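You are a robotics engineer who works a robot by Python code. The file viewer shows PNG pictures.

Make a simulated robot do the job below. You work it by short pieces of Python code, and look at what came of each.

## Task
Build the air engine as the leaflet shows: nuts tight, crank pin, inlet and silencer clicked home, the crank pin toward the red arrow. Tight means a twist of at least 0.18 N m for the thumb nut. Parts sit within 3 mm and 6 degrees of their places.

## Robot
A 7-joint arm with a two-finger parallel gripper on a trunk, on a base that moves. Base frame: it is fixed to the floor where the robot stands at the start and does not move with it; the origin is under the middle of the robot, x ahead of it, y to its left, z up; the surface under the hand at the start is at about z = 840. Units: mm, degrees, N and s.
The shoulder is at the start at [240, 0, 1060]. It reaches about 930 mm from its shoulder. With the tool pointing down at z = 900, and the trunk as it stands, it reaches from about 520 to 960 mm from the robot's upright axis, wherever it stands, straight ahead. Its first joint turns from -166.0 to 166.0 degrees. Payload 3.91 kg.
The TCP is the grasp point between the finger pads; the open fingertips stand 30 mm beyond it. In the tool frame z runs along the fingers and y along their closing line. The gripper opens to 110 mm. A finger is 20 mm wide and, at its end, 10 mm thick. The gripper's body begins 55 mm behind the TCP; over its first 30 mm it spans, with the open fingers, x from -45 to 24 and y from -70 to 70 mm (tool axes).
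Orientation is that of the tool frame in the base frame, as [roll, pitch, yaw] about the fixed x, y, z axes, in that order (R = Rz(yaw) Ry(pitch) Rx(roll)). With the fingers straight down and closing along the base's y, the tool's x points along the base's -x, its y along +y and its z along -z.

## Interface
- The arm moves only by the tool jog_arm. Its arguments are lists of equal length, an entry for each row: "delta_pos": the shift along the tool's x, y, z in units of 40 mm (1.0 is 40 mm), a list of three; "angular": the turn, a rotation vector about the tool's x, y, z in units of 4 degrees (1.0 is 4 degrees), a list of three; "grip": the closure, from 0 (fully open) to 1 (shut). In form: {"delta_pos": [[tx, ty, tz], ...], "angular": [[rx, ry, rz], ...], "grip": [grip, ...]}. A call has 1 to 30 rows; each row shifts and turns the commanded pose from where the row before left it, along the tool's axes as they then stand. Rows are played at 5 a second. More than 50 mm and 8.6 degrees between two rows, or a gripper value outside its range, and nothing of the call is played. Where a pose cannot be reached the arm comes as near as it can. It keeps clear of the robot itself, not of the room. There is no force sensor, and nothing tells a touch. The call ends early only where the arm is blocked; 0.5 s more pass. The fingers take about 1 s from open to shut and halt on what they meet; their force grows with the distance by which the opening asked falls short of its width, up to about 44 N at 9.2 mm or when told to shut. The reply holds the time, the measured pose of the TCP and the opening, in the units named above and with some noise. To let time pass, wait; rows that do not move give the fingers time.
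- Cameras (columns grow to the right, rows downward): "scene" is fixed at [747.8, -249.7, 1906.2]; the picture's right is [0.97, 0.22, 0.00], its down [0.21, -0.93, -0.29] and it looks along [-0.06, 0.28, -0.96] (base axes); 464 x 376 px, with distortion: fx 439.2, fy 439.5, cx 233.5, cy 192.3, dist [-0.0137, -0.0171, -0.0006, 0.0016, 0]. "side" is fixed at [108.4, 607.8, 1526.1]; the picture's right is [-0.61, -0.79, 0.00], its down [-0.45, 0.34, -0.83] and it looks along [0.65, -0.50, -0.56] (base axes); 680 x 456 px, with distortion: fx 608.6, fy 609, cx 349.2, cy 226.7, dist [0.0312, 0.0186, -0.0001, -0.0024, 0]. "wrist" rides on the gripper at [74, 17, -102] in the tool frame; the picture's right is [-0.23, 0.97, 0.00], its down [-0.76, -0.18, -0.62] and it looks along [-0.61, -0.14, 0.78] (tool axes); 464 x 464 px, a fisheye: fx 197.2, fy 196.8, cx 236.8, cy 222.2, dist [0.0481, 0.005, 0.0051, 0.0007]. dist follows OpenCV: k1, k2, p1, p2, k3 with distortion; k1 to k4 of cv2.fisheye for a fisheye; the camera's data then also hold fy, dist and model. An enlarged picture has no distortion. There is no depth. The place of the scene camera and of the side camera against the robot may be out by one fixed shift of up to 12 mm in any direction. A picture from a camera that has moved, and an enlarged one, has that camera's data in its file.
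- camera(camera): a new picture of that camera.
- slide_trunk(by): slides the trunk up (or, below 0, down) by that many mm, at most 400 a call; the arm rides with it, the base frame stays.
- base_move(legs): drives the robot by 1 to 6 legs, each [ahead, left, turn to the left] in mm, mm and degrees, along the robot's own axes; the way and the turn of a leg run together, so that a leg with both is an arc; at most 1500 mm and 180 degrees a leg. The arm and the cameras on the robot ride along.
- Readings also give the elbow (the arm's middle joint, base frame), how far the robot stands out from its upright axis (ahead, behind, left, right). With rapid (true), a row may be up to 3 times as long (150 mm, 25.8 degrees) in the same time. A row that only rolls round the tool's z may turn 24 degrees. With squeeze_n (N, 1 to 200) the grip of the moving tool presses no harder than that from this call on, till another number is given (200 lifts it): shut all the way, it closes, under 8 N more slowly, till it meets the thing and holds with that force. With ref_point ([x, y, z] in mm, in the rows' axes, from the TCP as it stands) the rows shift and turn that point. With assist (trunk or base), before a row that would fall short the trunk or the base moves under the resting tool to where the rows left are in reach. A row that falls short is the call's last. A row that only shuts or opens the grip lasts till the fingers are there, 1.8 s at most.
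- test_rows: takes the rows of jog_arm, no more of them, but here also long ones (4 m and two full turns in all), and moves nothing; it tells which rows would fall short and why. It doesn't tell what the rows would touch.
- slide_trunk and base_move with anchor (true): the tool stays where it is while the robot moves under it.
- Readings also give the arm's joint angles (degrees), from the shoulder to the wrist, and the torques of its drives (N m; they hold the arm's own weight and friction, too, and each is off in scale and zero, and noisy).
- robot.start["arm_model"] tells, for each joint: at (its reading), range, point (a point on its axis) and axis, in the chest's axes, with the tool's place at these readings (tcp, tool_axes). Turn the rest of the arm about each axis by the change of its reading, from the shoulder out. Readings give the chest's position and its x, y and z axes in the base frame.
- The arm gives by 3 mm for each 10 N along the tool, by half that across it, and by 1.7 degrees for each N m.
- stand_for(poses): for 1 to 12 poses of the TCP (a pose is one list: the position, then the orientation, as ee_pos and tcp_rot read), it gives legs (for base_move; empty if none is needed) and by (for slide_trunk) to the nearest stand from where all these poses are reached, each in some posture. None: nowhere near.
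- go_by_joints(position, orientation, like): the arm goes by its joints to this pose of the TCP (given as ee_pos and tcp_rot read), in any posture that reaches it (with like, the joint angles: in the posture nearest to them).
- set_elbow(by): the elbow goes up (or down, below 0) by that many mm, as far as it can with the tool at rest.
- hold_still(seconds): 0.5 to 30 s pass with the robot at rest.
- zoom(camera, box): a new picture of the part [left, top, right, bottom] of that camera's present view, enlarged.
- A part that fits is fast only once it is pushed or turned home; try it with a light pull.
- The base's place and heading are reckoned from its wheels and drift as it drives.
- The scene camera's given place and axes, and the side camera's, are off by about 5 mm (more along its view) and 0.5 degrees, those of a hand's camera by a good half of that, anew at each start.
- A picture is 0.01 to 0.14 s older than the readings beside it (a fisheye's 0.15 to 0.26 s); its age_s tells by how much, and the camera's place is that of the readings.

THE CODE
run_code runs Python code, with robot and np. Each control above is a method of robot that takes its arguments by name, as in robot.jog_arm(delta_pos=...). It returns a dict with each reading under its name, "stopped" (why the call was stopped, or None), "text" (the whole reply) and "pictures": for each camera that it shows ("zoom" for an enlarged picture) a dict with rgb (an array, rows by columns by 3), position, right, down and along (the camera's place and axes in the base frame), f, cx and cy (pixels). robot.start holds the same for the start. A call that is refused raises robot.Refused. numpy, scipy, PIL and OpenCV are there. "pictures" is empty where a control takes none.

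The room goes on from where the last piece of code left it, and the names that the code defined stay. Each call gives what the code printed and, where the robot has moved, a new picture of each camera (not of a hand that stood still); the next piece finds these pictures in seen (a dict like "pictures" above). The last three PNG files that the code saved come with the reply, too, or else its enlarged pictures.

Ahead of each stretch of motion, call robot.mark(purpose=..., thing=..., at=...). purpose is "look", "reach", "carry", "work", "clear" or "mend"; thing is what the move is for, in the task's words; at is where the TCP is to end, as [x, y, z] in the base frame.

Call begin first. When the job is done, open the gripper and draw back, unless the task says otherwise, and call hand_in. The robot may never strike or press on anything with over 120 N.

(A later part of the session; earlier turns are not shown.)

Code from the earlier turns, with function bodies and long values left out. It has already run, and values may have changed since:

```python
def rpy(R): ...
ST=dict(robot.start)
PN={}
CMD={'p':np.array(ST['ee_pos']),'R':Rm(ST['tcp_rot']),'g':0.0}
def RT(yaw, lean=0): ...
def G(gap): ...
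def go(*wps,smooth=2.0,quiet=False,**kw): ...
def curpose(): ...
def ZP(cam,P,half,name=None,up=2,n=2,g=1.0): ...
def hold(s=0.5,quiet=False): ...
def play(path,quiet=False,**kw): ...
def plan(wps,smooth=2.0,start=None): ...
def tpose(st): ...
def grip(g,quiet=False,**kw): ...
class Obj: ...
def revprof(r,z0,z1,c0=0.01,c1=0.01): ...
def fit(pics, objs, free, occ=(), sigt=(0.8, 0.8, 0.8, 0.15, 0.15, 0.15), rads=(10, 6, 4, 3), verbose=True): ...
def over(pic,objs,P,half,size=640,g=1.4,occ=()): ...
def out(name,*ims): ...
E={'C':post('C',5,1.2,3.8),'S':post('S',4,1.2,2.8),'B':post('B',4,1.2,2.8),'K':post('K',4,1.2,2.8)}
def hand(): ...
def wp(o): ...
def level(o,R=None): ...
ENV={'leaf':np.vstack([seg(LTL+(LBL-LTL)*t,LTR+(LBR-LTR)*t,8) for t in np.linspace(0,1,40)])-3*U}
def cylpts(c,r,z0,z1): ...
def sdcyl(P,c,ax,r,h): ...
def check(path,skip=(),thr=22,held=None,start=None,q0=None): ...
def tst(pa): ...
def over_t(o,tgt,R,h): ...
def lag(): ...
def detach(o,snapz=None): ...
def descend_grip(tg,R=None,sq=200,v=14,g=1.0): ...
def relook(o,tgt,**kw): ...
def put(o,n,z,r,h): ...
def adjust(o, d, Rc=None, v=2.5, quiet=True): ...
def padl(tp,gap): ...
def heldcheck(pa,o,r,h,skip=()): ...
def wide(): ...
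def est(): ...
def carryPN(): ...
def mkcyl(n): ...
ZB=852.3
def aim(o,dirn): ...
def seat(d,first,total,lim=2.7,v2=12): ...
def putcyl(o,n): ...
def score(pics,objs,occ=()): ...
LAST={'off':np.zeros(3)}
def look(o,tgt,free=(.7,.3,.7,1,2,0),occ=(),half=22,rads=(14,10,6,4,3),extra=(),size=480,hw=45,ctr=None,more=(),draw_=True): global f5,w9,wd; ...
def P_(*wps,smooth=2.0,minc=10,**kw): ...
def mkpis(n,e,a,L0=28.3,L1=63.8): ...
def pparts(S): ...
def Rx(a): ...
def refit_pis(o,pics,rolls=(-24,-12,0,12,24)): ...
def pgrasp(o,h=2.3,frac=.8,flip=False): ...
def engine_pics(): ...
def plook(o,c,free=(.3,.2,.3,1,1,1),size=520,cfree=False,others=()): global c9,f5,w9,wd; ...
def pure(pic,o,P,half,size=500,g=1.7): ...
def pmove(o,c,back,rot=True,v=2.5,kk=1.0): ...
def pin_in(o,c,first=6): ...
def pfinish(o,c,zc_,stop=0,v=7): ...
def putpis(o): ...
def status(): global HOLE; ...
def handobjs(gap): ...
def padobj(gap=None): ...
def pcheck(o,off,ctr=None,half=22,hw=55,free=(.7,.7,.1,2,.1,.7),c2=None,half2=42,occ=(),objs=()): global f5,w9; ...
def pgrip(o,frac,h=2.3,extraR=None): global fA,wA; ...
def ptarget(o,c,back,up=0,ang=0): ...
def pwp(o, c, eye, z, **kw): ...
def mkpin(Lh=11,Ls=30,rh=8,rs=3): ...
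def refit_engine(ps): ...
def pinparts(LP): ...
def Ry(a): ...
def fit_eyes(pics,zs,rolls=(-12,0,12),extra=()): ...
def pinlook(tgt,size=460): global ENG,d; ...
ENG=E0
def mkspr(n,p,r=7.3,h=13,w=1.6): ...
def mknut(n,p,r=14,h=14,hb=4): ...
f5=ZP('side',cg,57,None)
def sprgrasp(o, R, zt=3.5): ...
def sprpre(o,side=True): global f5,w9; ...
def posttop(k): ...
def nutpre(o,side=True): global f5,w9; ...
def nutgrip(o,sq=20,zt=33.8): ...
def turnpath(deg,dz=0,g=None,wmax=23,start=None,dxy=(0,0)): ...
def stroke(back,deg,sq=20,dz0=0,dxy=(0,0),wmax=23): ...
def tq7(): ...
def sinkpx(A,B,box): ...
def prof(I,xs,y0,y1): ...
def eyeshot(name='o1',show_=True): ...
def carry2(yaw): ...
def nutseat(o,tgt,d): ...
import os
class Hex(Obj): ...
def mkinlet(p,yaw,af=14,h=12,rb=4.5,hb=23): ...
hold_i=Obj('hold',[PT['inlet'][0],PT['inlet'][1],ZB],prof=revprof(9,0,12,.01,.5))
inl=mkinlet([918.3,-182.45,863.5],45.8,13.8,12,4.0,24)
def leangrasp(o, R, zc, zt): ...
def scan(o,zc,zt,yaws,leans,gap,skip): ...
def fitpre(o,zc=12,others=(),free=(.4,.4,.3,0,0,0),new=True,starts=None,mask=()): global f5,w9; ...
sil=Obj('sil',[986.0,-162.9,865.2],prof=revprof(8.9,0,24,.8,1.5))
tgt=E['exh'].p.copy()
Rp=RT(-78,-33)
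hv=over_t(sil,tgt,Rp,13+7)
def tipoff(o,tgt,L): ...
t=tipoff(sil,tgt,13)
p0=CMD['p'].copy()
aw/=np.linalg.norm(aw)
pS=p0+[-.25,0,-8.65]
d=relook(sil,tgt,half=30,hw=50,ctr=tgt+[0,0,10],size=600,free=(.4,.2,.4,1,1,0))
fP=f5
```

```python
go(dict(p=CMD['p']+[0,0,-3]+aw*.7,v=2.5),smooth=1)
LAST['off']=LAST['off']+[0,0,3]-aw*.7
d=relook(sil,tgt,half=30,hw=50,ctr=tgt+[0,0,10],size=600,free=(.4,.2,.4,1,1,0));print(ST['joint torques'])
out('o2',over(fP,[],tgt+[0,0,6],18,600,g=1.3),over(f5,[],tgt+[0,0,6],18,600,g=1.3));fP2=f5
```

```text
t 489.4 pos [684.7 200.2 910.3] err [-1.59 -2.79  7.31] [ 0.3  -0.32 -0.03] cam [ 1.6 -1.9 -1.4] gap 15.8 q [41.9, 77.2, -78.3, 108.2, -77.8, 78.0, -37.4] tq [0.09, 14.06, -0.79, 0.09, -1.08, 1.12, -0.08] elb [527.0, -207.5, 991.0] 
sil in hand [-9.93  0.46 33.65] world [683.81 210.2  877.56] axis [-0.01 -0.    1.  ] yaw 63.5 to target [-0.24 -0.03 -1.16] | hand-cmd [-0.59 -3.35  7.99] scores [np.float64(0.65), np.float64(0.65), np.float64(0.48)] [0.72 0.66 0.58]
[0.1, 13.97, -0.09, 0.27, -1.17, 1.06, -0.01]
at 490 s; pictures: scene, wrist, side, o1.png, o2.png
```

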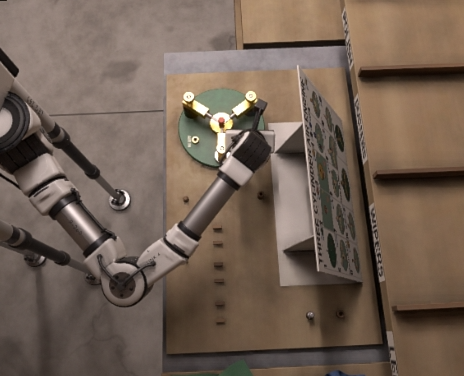

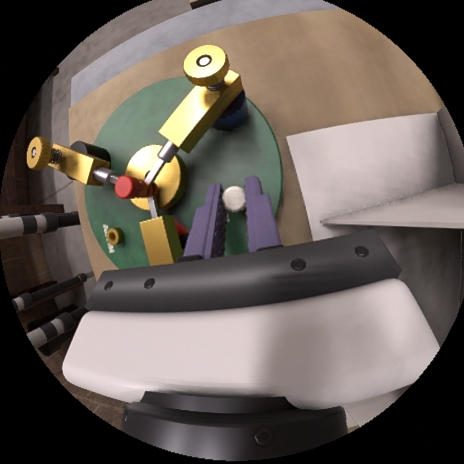

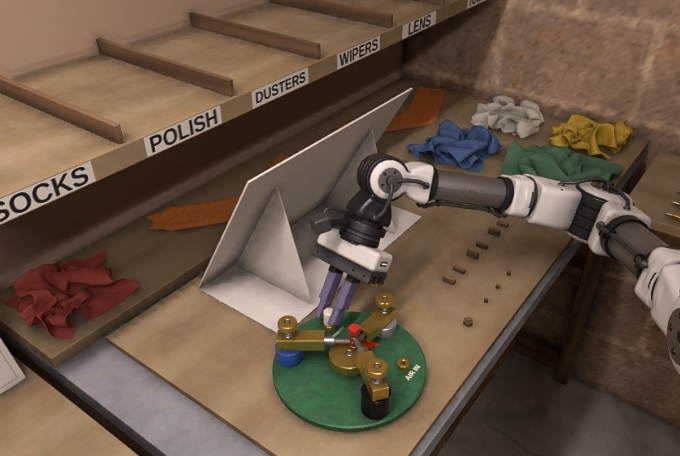

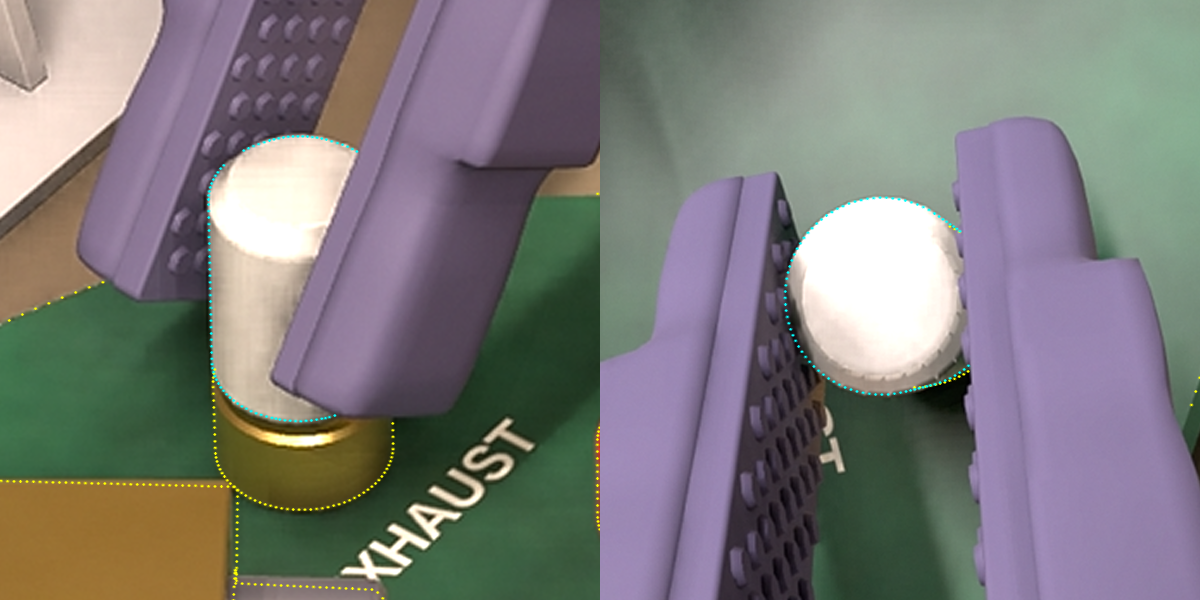

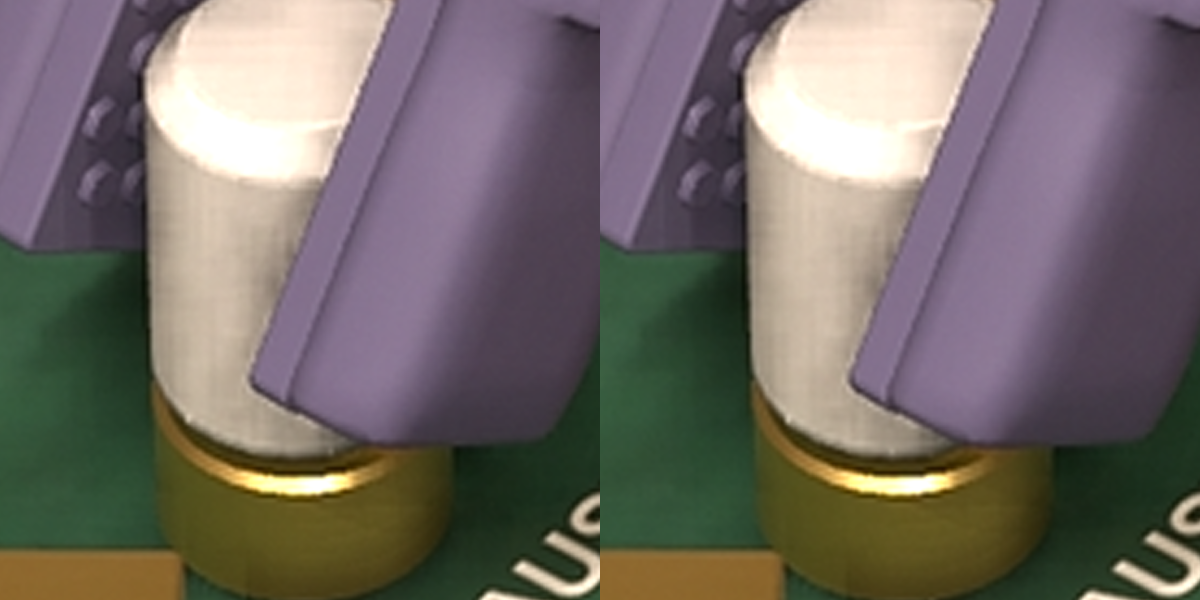

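```python
pz=pS+[0,0,1.2]
go(dict(p=pz,v=5),dict(p=pz+[0,0,2.8]-aw*.6,v=2.5),smooth=1)
LAST['off']=np.array([-1,-1,-3.1])-[0,0,2.8]+aw*.6
d=relook(sil,tgt,half=30,hw=50,ctr=tgt+[0,0,10],size=600,free=(.4,.2,.4,1,1,0),draw_=False);print(ST['joint torques'])
out('o2',over(fP2,[],tgt+[0,0,6],18,600,g=1.3),over(f5,[],tgt+[0,0,6],18,600,g=1.3))
```

```text
t 491.0 pos [684.8 200.4 910.4] err [-2.15  0.24 -6.59] [-0.04 -0.13  0.14] cam [ 1.  -3.3 -0.8] gap 15.8 q [41.8, 77.5, -78.1, 108.3, -77.6, 78.3, -37.3] tq [1.38, 21.18, 15.05, 0.48, 0.19, -1.01, 0.06] elb [526.8, -211.4, 991.2] 
sil in hand [-9.71  0.51 33.22] world [683.91 210.19 878.33] axis [-0.01  0.    1.  ] yaw 63.7 to target [-0.35 -0.02 -1.93] | hand-cmd [-1.12 -0.29 -5.67] scores [np.float64(0.66), np.float64(0.66), np.float64(0.66)] [0.72 0.72 0.54]
[0.96, 20.71, 14.41, 0.62, 0.1, -0.94, 0.08]
at 492 s; pictures: scene, wrist, side, o2.png
```

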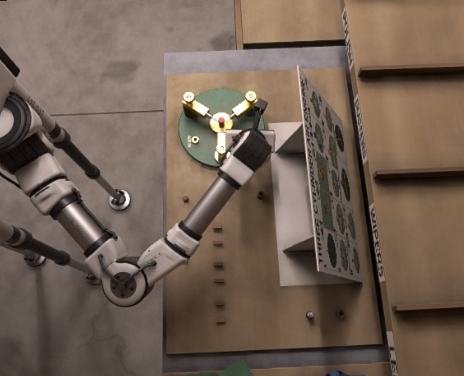

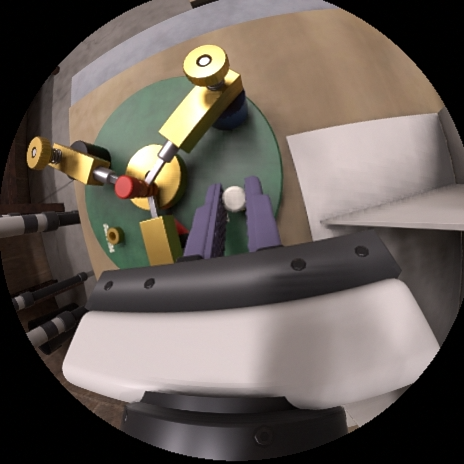

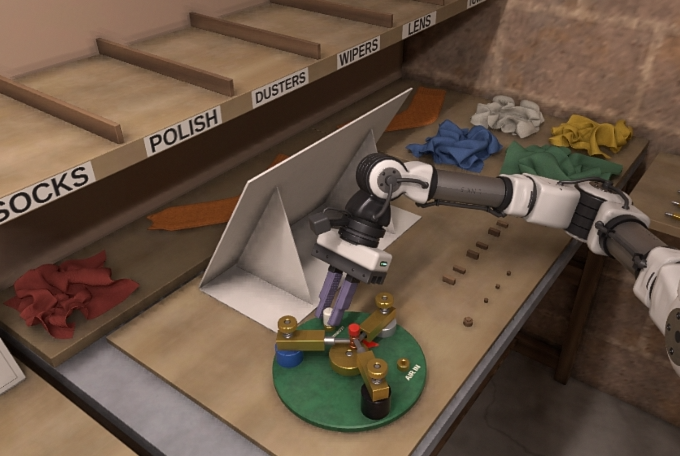

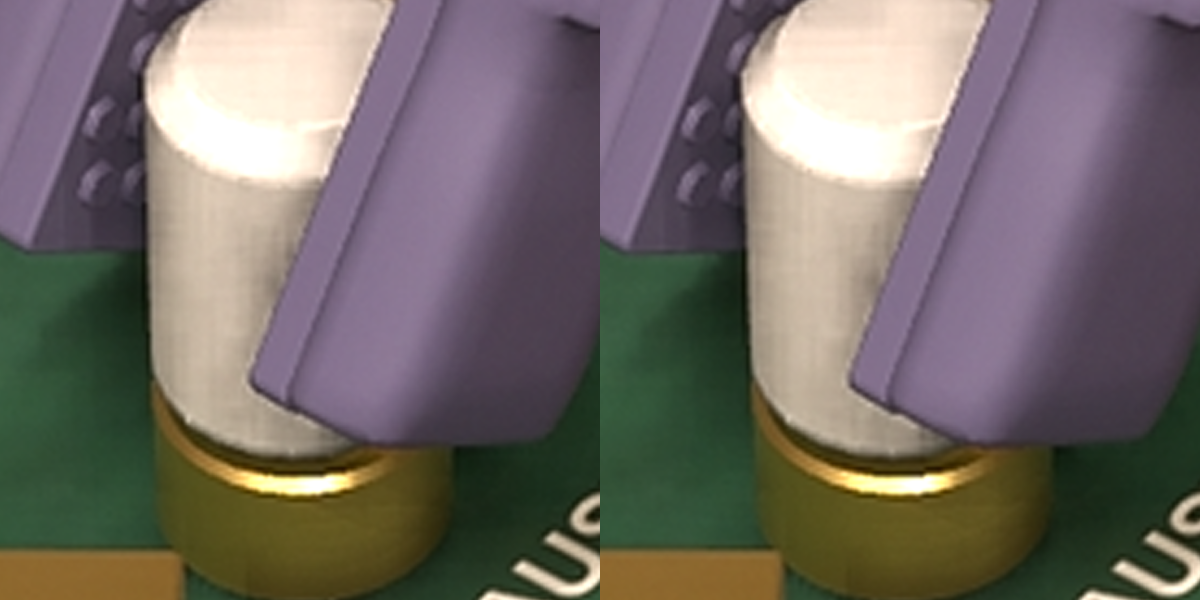

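```python
c=inl.p+[0,0,6]
a=ZP('side',c,57,None,n=6);a['hand']=False
b=ZP('scene',c,39,None,n=6);b['hand']=False
best=[]
for z0 in (863.3,864.3,865.3):
    for h in (10,11,12):
        o=mkinlet([918.3,-182.45,z0],45.8,13.6,h,4.1,887.6-z0);fit([a,b],[o],{o:(.3,.3,.05,0,0,3)},sigt=None,rads=(5,3),verbose=False);best.append((score([a,b],[o]).mean(),h,o));print(z0,h,round(best[-1][0],2),o.p,rpy(o.R)[2].round(1))
o=max(best,key=lambda t:t[0])[2]
out('o1',over(a,[],c,24,600,g=1.8),over(a,[o,hold_i],c,24,600,g=1.8),over(b,[o],c,16,600,g=1.5))
```

```text
863.3 10 0.32 [ 918.22 -182.39  863.3 ] 45.7
863.3 11 0.32 [ 918.17 -182.46  863.3 ] 46.0
863.3 12 0.33 [ 918.08 -182.47  863.3 ] 45.7
864.3 10 0.33 [ 918.12 -182.47  864.3 ] 45.9
864.3 11 0.34 [ 918.04 -182.49  864.3 ] 45.7
864.3 12 0.27 [ 918.07 -182.45  864.3 ] 45.3
865.3 10 0.37 [ 917.99 -182.57  865.3 ] 45.8
865.3 11 0.28 [ 917.99 -182.51  865.3 ] 45.4
865.3 12 0.28 [ 917.99 -182.61  865.3 ] 45.4
at 492 s; pictures: o1.png
```

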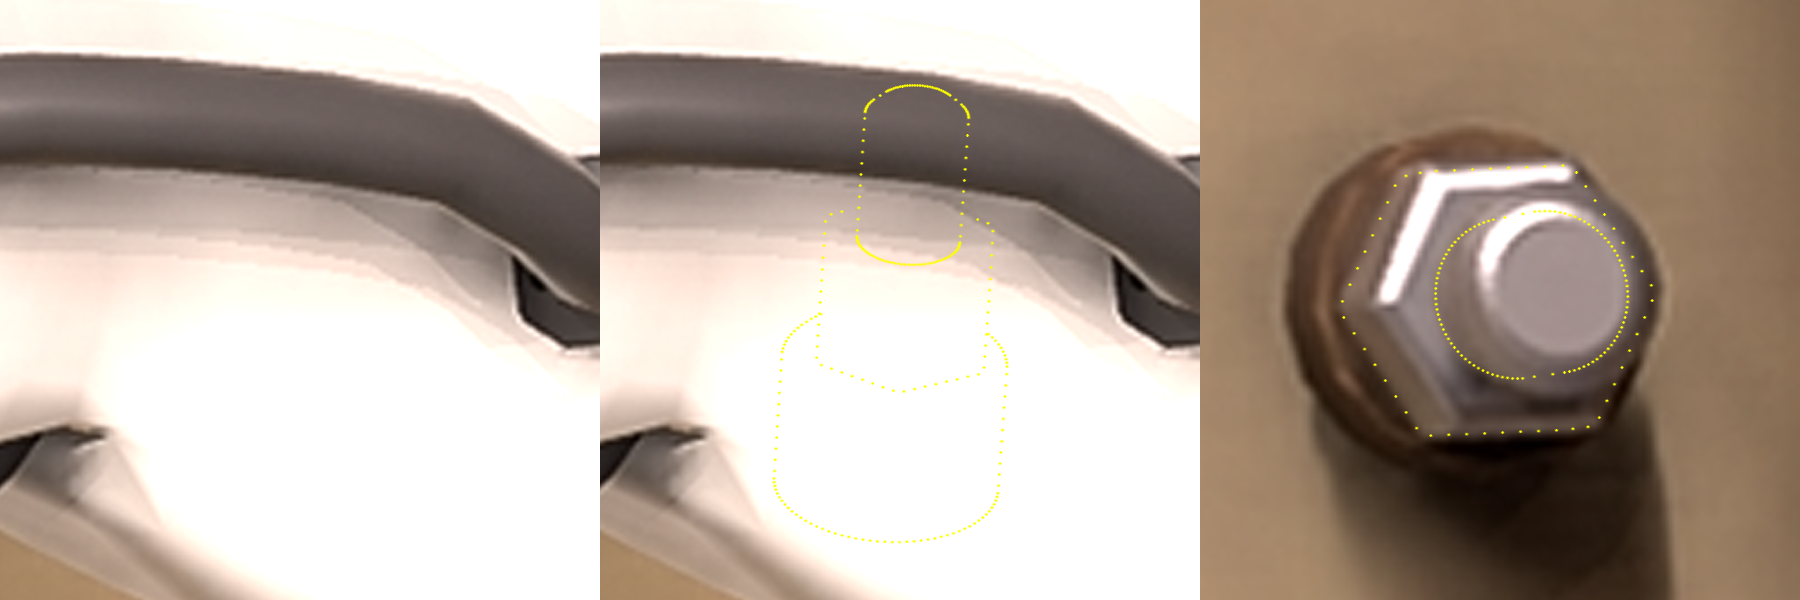

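```python
inl=mkinlet([918.05,-182.5,865.2],45.8,13.7,10.5,4.1,22.6)
go(dict(p=pz,v=3),smooth=1,quiet=True)
sil.tool=False;sil.p=tgt+[0,0,1.15];sil.R=np.eye(3);ENG.append(sil);ENV['exh']=cylpts(tgt,9,866,902)
Ri=RT(-164.2,-22);tgi=leangrasp(inl,Ri,6.5,3.6);hvi=tgi-Ri[:,2]*8+[0,0,18];print(tgi,hvi)
C0=dict(CMD);CMD['g']=G(29)
up=CMD['p']-CMD['R'][:,2]*14+[0,0,18]
wps=[dict(p=up,v=18),dict(p=[684,150,972],v=36),dict(p=[690,10,975],R=RT(-102,-28),v=44),dict(p=[770,-205,965],R=RT(-146,-23),v=44),dict(p=[860,-208,948],R=Ri,g=G(25),v=40),dict(p=hvi+[-10,-5,8],v=30),dict(p=hvi,v=12)]
pa=P_(*wps,skip=('exh','inlet'),thr=32);tst(pa)
CMD.update(C0)
robot.mark(purpose='clear',thing='silencer',at=up.round(1).tolist())
grip(G(29),quiet=True)
robot.mark(purpose='reach',thing='inlet',at=tgi.round(1).tolist())
play(pa);hold(quiet=True)
fitpre(inl,zc=8,free=(.4,.4,.4,0,0,2))
a,b=eyeshot('o2')
```

```text
[ 908.36 -185.24  896.62] [ 905.48 -186.06  922.03]
19 rows; ik 0.0 q [ 54.  88. -80.  70. -95.  77.   0.] q7 -38 1 elbow [ 479. -270. 1061.] {'body/nut1': (20, 0), 'body/S': (22, 0), 'body/gus1': (23, 0), 'wrist/leaf': (24, 18)}
every row is in reach
t 497.0 pos [ 904.3 -187.2  917.3] err [-1.18 -1.14 -4.73] [-0.06 -0.12 -0.14] cam [-2.  -1.8  1.1] gap 25.1 q [54.5, 88.4, -80.7, 71.1, -94.6, 76.1, 0.3] tq [0.32, 25.44, 9.86, 1.25, -0.16, -0.35, -0.05] elb [477.6, -273.0, 1060.2] 
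[0.56, 0.54, 0.54, 0.54, 0.53, 0.52, 0.5, 0.38] moved [-0.21  0.17 -0.47] 45.03296724153071 hand-cmd [-0.39 -1.25 -2.71] score [0.33 0.78] in hand [-7.98 -1.28 55.7 ]
at 497 s; pictures: scene, wrist, side, o1.png, o2.png
```

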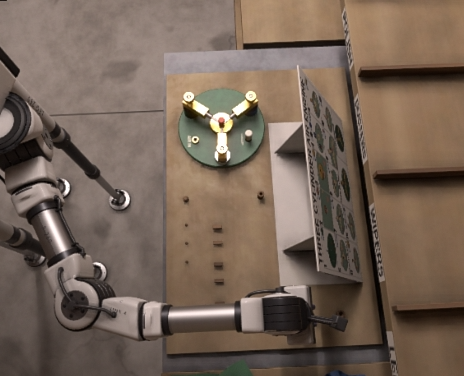

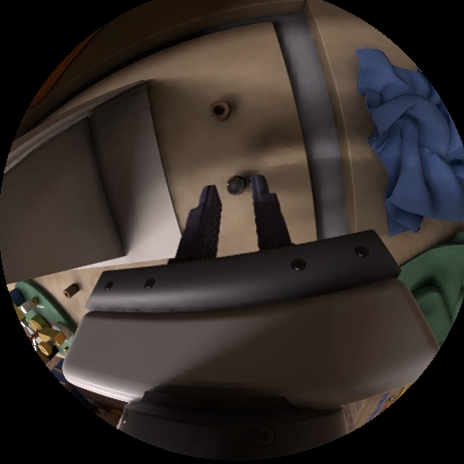

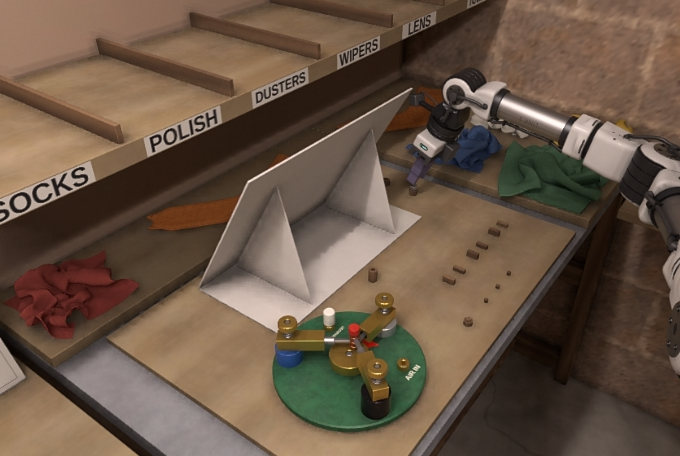

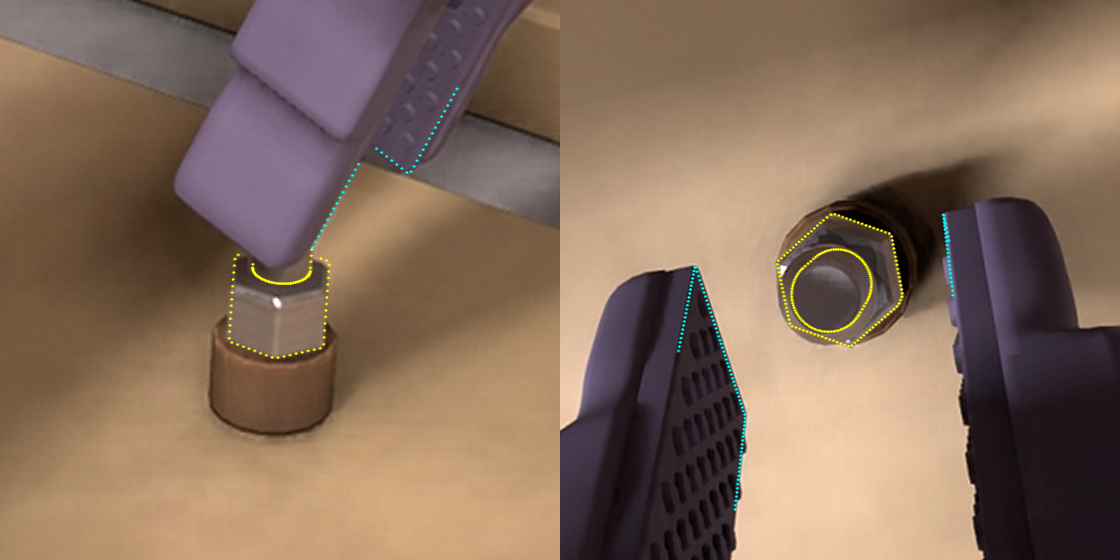

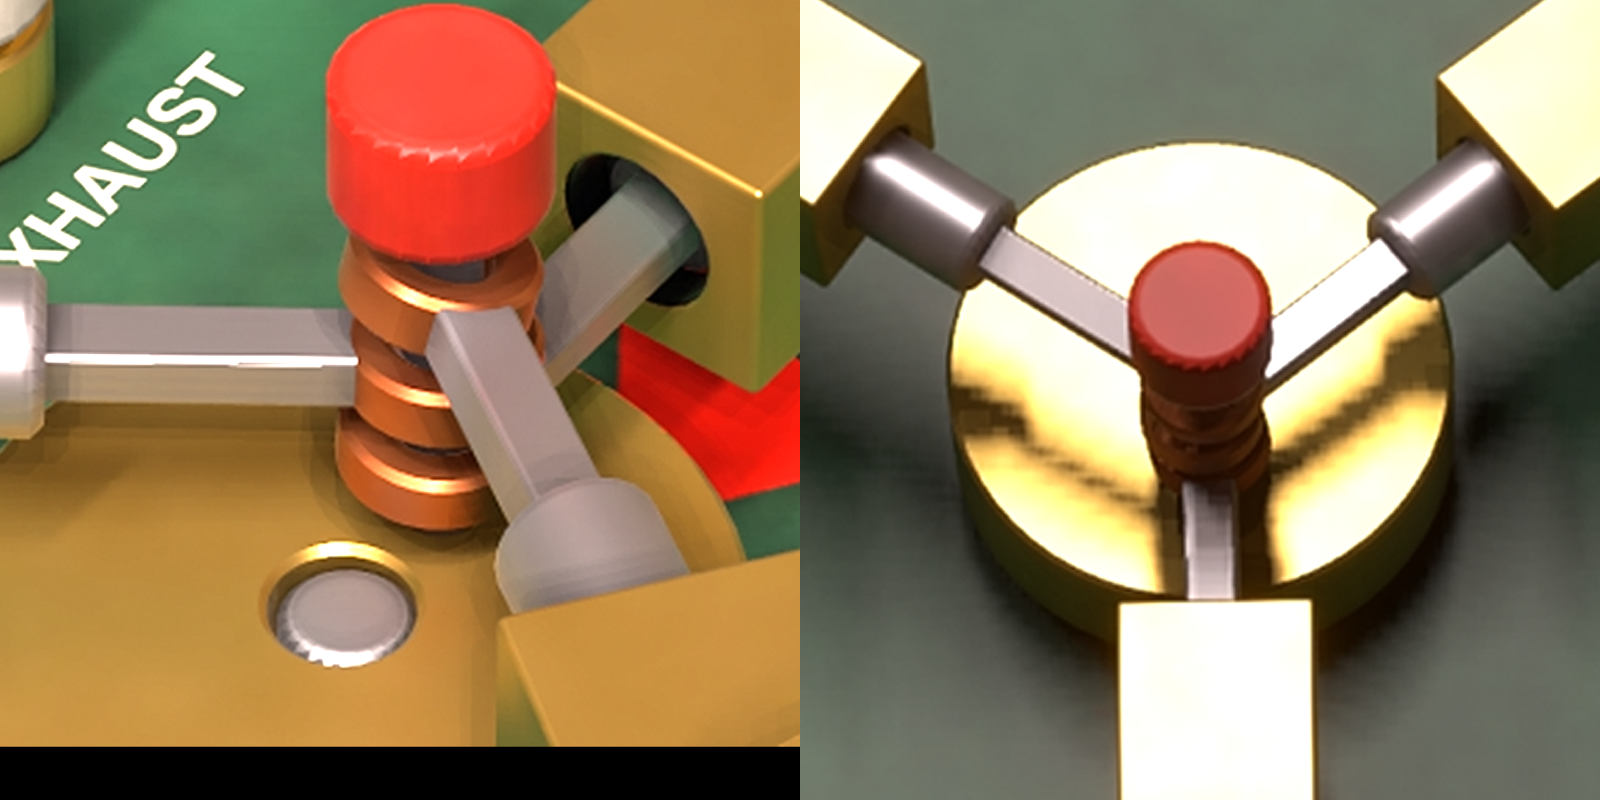

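```python
tg=leangrasp(inl,CMD['R'],6.8,4.3);off=LAST['off']
go(dict(p=tg-off+[0,0,8]-CMD['R'][:,2]*2,v=14),dict(p=tg-off,v=8),smooth=1.5,quiet=True);grip(1.0,squeeze_n=200)
fitpre(inl,zc=8,starts=[CMD['p']+off,CMD['p']+off+[0,0,1.5],CMD['p']+off-[0,0,1.5]],free=(.5,.5,.1,0,0,1))
os.replace('o1.png','o2.png')
tp=hand();inl.p=tp[1].T@(inl.p-tp[0]);inl.p[1]=0;inl.R=tp[1].T@inl.R;inl.tool=True
assert 11<ST['finger_gap']<14.5 and 31.5<inl.p[2]<36
ENV['inlet']=cylpts([918,-182.4],9.5,ZB,ZB+12)
inl.parts.append(Obj('stem',[0,0,0],prof=revprof(4,-12.3,0,.6,.01)))
tgt=E['air'].p.copy();Rp=RT(-104.2,-22);hv=over_t(inl,tgt,Rp,12.5+7.5)
p0=CMD['p'].copy()
wps=[dict(p=p0+[0,0,16],v=8),dict(p=p0+[-10,-4,34],v=18),dict(p=[800,-200,955],R=RT(-156,-22),v=40),dict(p=[660,-60,965],R=RT(-125,-22),v=44),dict(p=hv+[6,-35,32],R=Rp,v=42),dict(p=hv+[0,-3,9],v=26),dict(p=hv,v=10)]
pa=P_(*wps,skip=('inlet',),thr=30);tst(pa)
check(plan(wps+[dict(p=hv-[0,0,22],v=10)]),skip=('inlet','air'),thr=30)
robot.mark(purpose='carry',thing='inlet',at=over_t(inl,tgt,Rp,0).round(1).tolist())
play(pa);hold(quiet=True)
d=look(inl,tgt,free=(.7,.3,.7,1,2,1),half=28,hw=50,ctr=tgt+[0,0,20],size=600);t=tipoff(inl,tgt,12.3)
```

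```text
t 499.4 pos [ 907.1 -183.7  895.8] err [-1.29  0.17 -3.76] [ 0.05 -0.19 -0.  ] cam [-3.6 -2.1  0.5] gap 14.3 q [54.1, 86.8, -82.0, 70.8, -95.8, 74.3, 0.4] tq [0.17, 25.95, 10.21, 1.27, -0.12, -0.31, 0.0] elb [480.5, -270.1, 1047.4] 
[0.5, 0.5, 0.5] moved [0.09 0.15 0.  ] 45.31724130373492 hand-cmd [-0.58 -0.72 -6.26] score [0.6 0.4] in hand [-1.16  0.44 30.38]
Traceback (most recent call last):
  File "code188", line 6, in <module>
    assert 11<ST['finger_gap']<14.5 and 31.5<inl.p[2]<36
           ^^^^^^^^^^^^^^^^^^^^^^^^^^^^^^^^^^^^^^^^^^^^^
AssertionError
at 499 s; pictures: scene, wrist, side, o2.png
```

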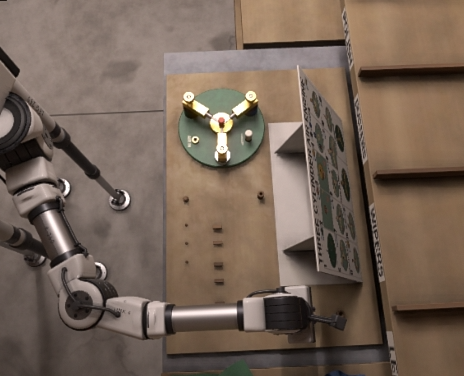

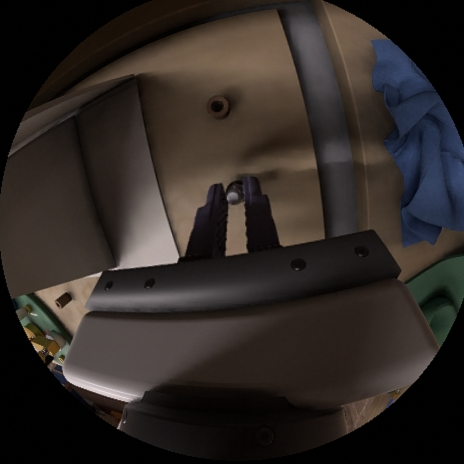

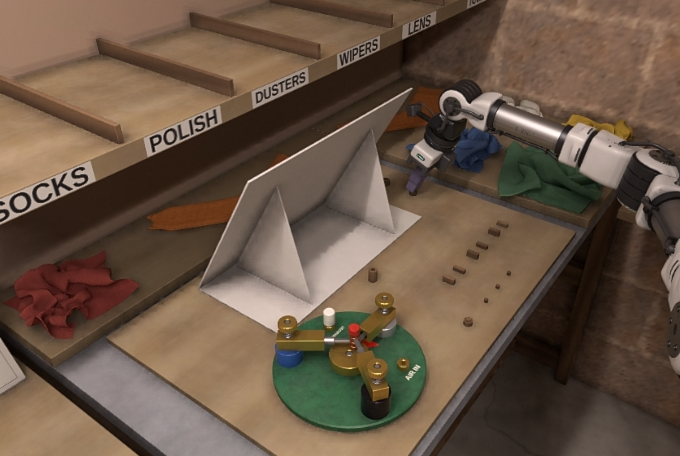

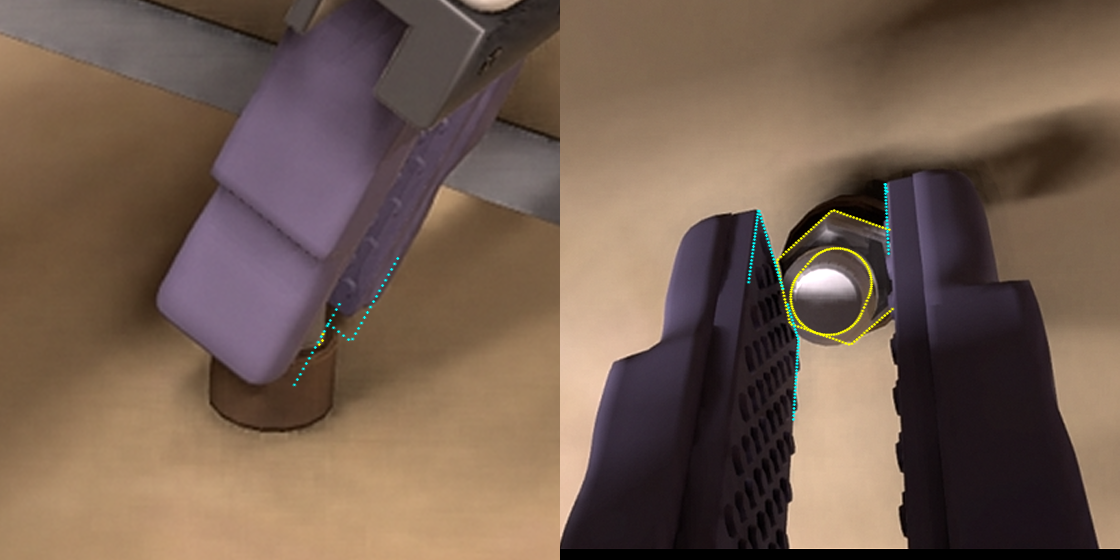

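```python
inl=mkinlet([917.85,-182.35,864.75],45.3,13.8,10.8,4.1,23)
hold(quiet=True)
k=carryPN();c=inl.p+[0,0,8];w9=ZP('wrist',c,45,None,n=4);f5=ZP('side',c,57,None,n=4);pd=padobj();hold_i.p=np.array([918.1,-182.4,ZB])
PN[k]=np.r_[CMD['p']+off-tpose(ST)[0],0,0,0]
A=[over(f5,[inl,pd,hold_i],c,26,560,g=1.8),over(w9,[inl,pd],c,22,560,g=2.2)]
fit([w9,f5],[inl,pd,hold_i],{inl:(.2,.2,.05,0,0,1)},sigt=(1,1,1,.1,.1,.1),rads=(6,4,3));tp=hand()
print('hand-cmd',tp[0]-CMD['p'],'in hand',tp[1].T@(inl.p-tp[0]))
out('o1',*A);out('o2',over(f5,[inl,pd,hold_i],c,26,560,g=1.8),over(w9,[inl,pd],c,22,560,g=2.2))
```

```text
fit [('wr', 'inlet', 214, 1.0), ('wr', 'pads', 125, 1.4), ('wr', 'hold', 53, 1.1), ('si', 'inlet', 9, 0.5), ('si', 'pads', 37, 1.3), ('si', 'hold', 76, 1.7)]
  inlet [ 917.91 -182.25  864.75] rpy [-0.  -0.  45.6]
  hand 124 [ 0.95 -1.07 -0.01 -0.   -0.   -0.01]
hand-cmd [-0.34 -0.9  -3.77] in hand [-2.3   0.26 32.58]
at 500 s; pictures: scene, wrist, side, o1.png, o2.png
```

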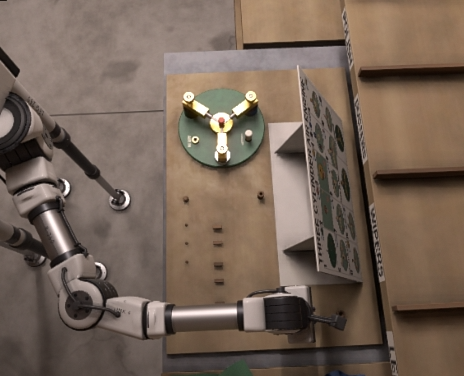

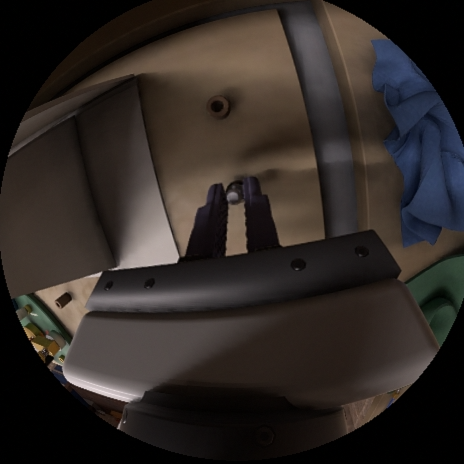

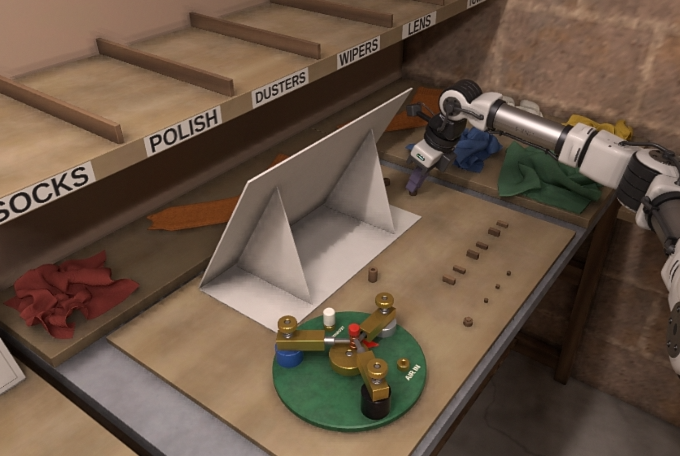

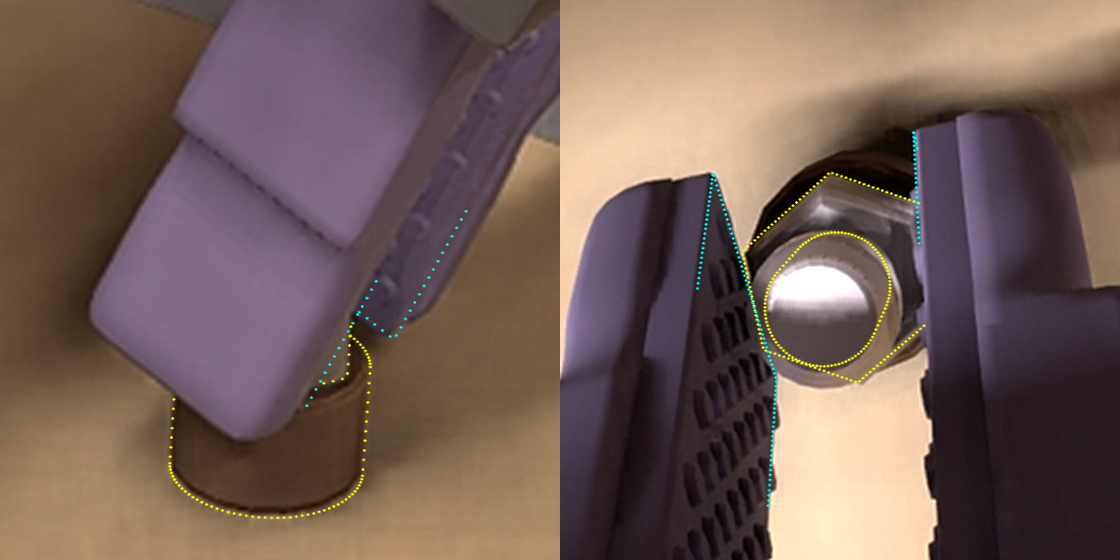

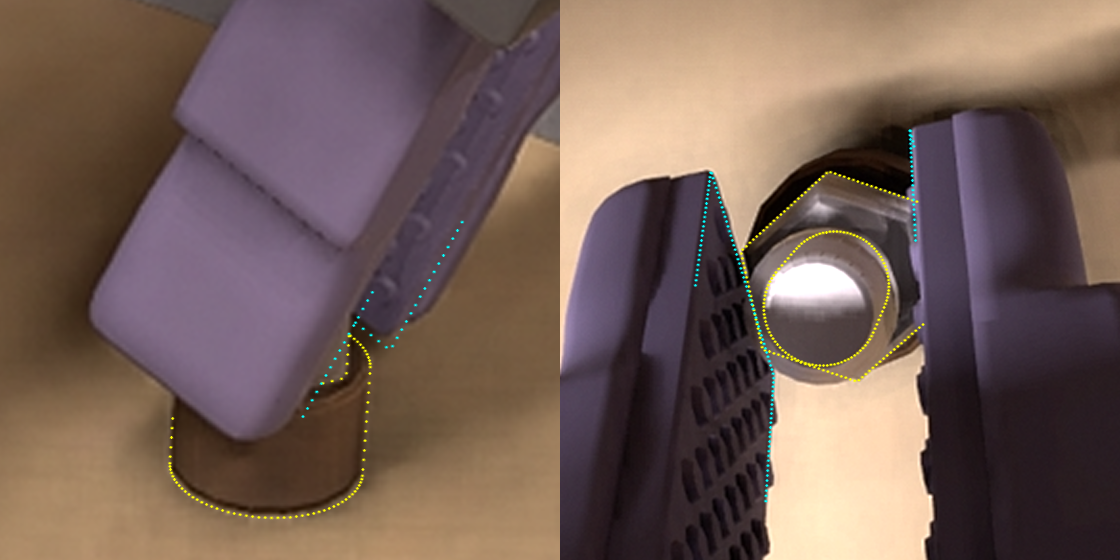

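```python
PN[k]=np.r_[CMD['p']+off+[0,0,.2]-tpose(ST)[0],0,0,0]
inl.parts[1]=Obj('barb',[0,0,0],prof=[(5.5,16.8),(5.55,17),(4.2,22.4),(3.6,23)])
tp=hand();inl.p=tp[1].T@(inl.p-tp[0]);inl.p[1]=0;inl.R=tp[1].T@inl.R;inl.tool=True;print(inl.p)
ENV['inlet']=cylpts([918,-182.4],9.5,ZB,ZB+12)
inl.parts.append(Obj('stem',[0,0,0],prof=revprof(4,-12.3,0,.6,.01)))
tgt=E['air'].p.copy();Rp=RT(-104.2,-22);hv=over_t(inl,tgt,Rp,12.5+7.5)
p0=CMD['p'].copy()
wps=[dict(p=p0+[0,0,16],v=8),dict(p=p0+[-10,-4,34],v=18),dict(p=[800,-200,955],R=RT(-156,-22),v=40),dict(p=[660,-60,965],R=RT(-125,-22),v=44),dict(p=hv+[6,-35,32],R=Rp,v=42),dict(p=hv+[0,-3,9],v=26),dict(p=hv,v=10)]
pa=P_(*wps,skip=('inlet',),thr=30);tst(pa)
check(plan(wps+[dict(p=hv-[0,0,22],v=10)]),skip=('inlet','air'),thr=30)
robot.mark(purpose='carry',thing='inlet',at=over_t(inl,tgt,Rp,0).round(1).tolist())
play(pa);hold(quiet=True)
d=look(inl,tgt,free=(.7,.3,.7,1,2,3),half=28,hw=50,ctr=tgt+[0,0,20],size=600);t=tipoff(inl,tgt,12.3)
```

```text
[-2.64  0.   33.8 ]
20 rows; ik 0.0 q [ 53.  89. -79. 140. -87.  76.  12.] q7 -8 12 elbow [ 484. -266. 1066.] {'wrist/leaf': (22, 2)}
every row is in reach
22 rows; ik 0.0 q [ 53.  88. -83. 141. -91.  75.  12.] q7 -8 12 elbow [ 482. -267. 1055.] {'wrist/leaf': (22, 1)}
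t 504.4 pos [549.9 161.8 925.7] err [-0.71 -1.17 -2.75] [ 0.1  -0.02  0.1 ] cam [ 0.4 -3.  -0.5] gap 14.3 q [53.1, 88.8, -79.0, 140.6, -86.9, 76.3, 12.3] tq [0.25, 14.47, 8.14, 0.1, -0.23, -0.39, -0.03] elb [485.0, -266.8, 1060.0] 
inlet in hand [-2.59  0.12 33.08] world [553.72 171.31 893.78] axis [-0.01 -0.01  1.  ] yaw 106.3 to target [ -0.6    1.56 -17.66] | hand-cmd [ 0.36 -1.47 -3.09] scores [np.float64(0.53), np.float64(0.57), np.float64(0.58)] [0.67 0.51 0.55]
tip to port [-0.73  1.39 -5.36] axis [-0.01 -0.01  1.  ]
at 505 s; pictures: scene, wrist, side, o1.png
```

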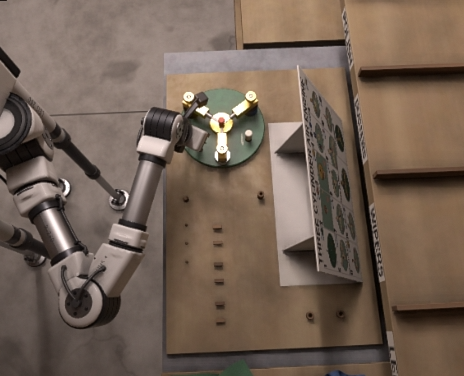

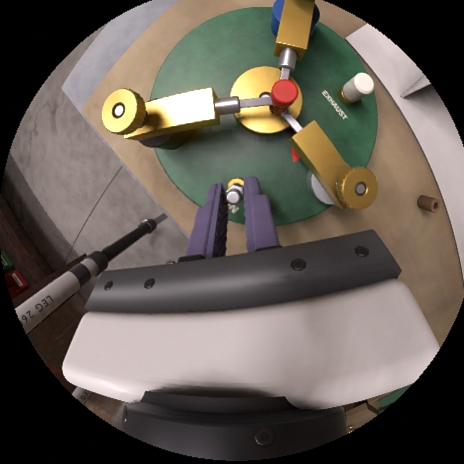

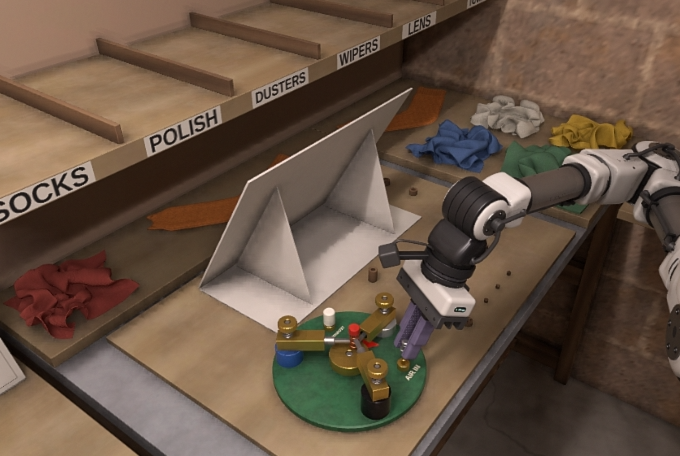

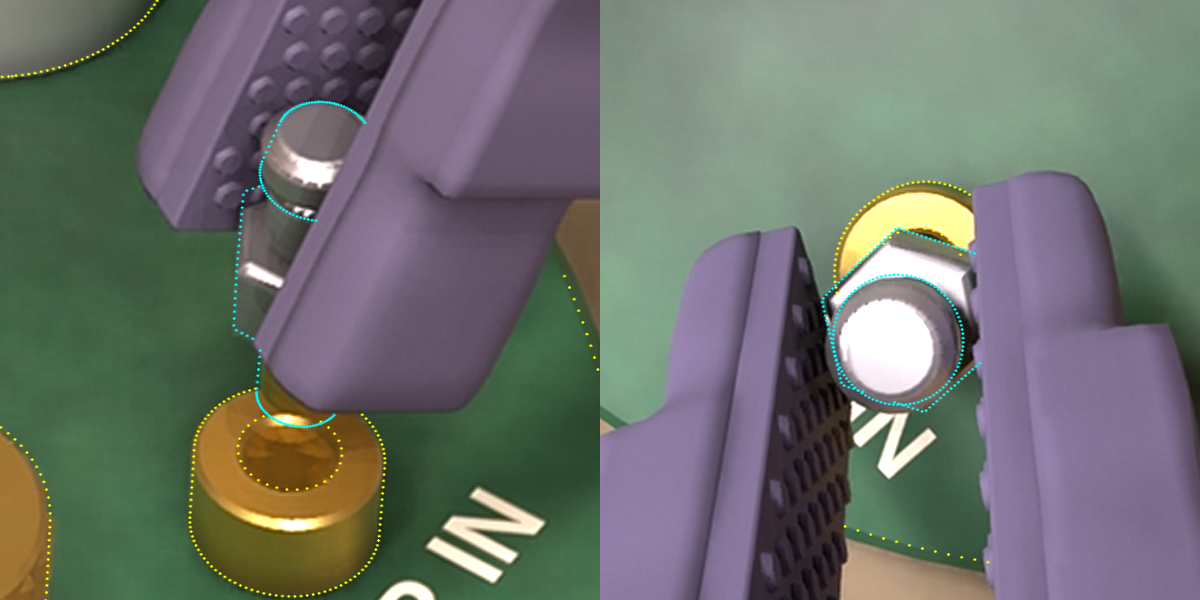

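```python
k=curpose();p0,R0,PN0=inl.p.copy(),inl.R.copy(),PN[k].copy();best=[]
for rf in (5.6,5.9):
    for zf in (17,18.5):
        for L in (11,12.3):
            for af in (13.6,14.0):
                inl.parts[0].af=af;inl.parts[1].prof=[(rf-.3,zf-.5),(rf,zf),(4.4,22.2),(3.7,23)];inl.parts[2].prof=revprof(4,-L,0,.6,.01)
                inl.p,inl.R,PN[k]=p0.copy(),R0.copy(),PN0.copy()
                fit([w9,f5],[inl],{inl:(.5,.2,.7,1,2,3)},sigt=None,rads=(8,5,3),verbose=False)
                best.append((score([w9,f5],[inl]).mean(),rf,zf,L,af,inl.p.copy(),inl.R.copy()))
best.sort(key=lambda t:-t[0])
for b_ in best[:5]: print(np.round(b_[:5],2),b_[5])
_,rf,zf,LI,af,inl.p,inl.R=best[0];inl.parts[0].af=af;inl.parts[1].prof=[(rf-.3,zf-.5),(rf,zf),(4.4,22.2),(3.7,23)];inl.parts[2].prof=revprof(4,-LI,0,.6,.01)
t=tipoff(inl,tgt,LI)
out('o1',over(f5,[],tgt+[0,0,20],24,600,g=1.6),over(f5,[inl],tgt+[0,0,20],24,600,g=1.6),over(w9,[inl,E['air']],tgt+[0,0,22],17,600,g=1.2))
```

```text
[ 0.66  5.6  18.5  11.   14.  ] [-2.7   0.1  33.06]
[ 0.62  5.6  18.5  12.3  14.  ] [-2.69  0.1  33.09]
[ 0.6  5.9 18.5 11.  14. ] [-2.64  0.08 32.95]
[ 0.59  5.6  18.5  12.3  13.6 ] [-2.46  0.12 33.12]
[ 0.59  5.6  18.5  11.   13.6 ] [-2.48  0.11 33.07]
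tip to port [-0.7   1.58 -6.64] axis [-0.01 -0.01  1.  ]
at 505 s; pictures: o1.png
```

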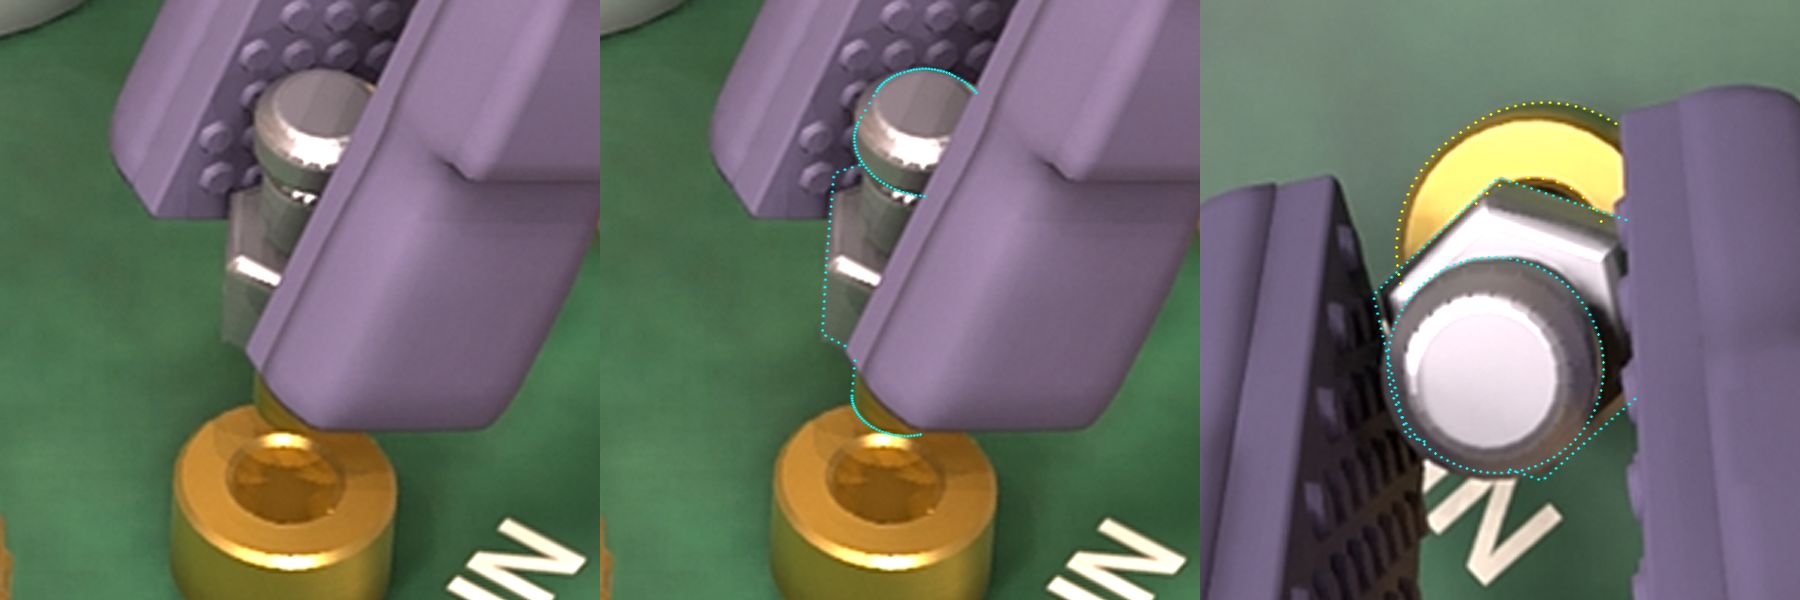

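```python
inl.parts[1].prof=[(5.2,18.2),(5.6,18.8),(5.6,19.8),(4.3,22.3),(3.7,23)];inl.parts[0].z1=9.6
adjust(inl,[t[0],t[1],t[2]+2.2])
d=relook(inl,tgt,half=24,hw=50,ctr=tgt+[0,0,16],size=600,free=(.3,.15,.3,.7,.7,1));t=tipoff(inl,tgt,LI);print(ST['joint torques'])
```

```text
inlet in hand [-2.68  0.1  33.06] world [553.11 172.17 890.17] axis [-0.01 -0.01  1.  ] yaw 106.4 to target [  0.01   0.7  -14.05] | hand-cmd [ 0.48 -2.09 -2.24] scores [np.float64(0.6), np.float64(0.6), np.float64(0.6)] [0.68 0.62 0.5 ]
tip to port [-0.15  0.64 -3.05] axis [-0.01 -0.01  1.  ]
[-0.12, 15.0, 8.28, 0.1, -0.18, -0.32, -0.09]
at 506 s; pictures: scene, wrist, side, o1.png
```

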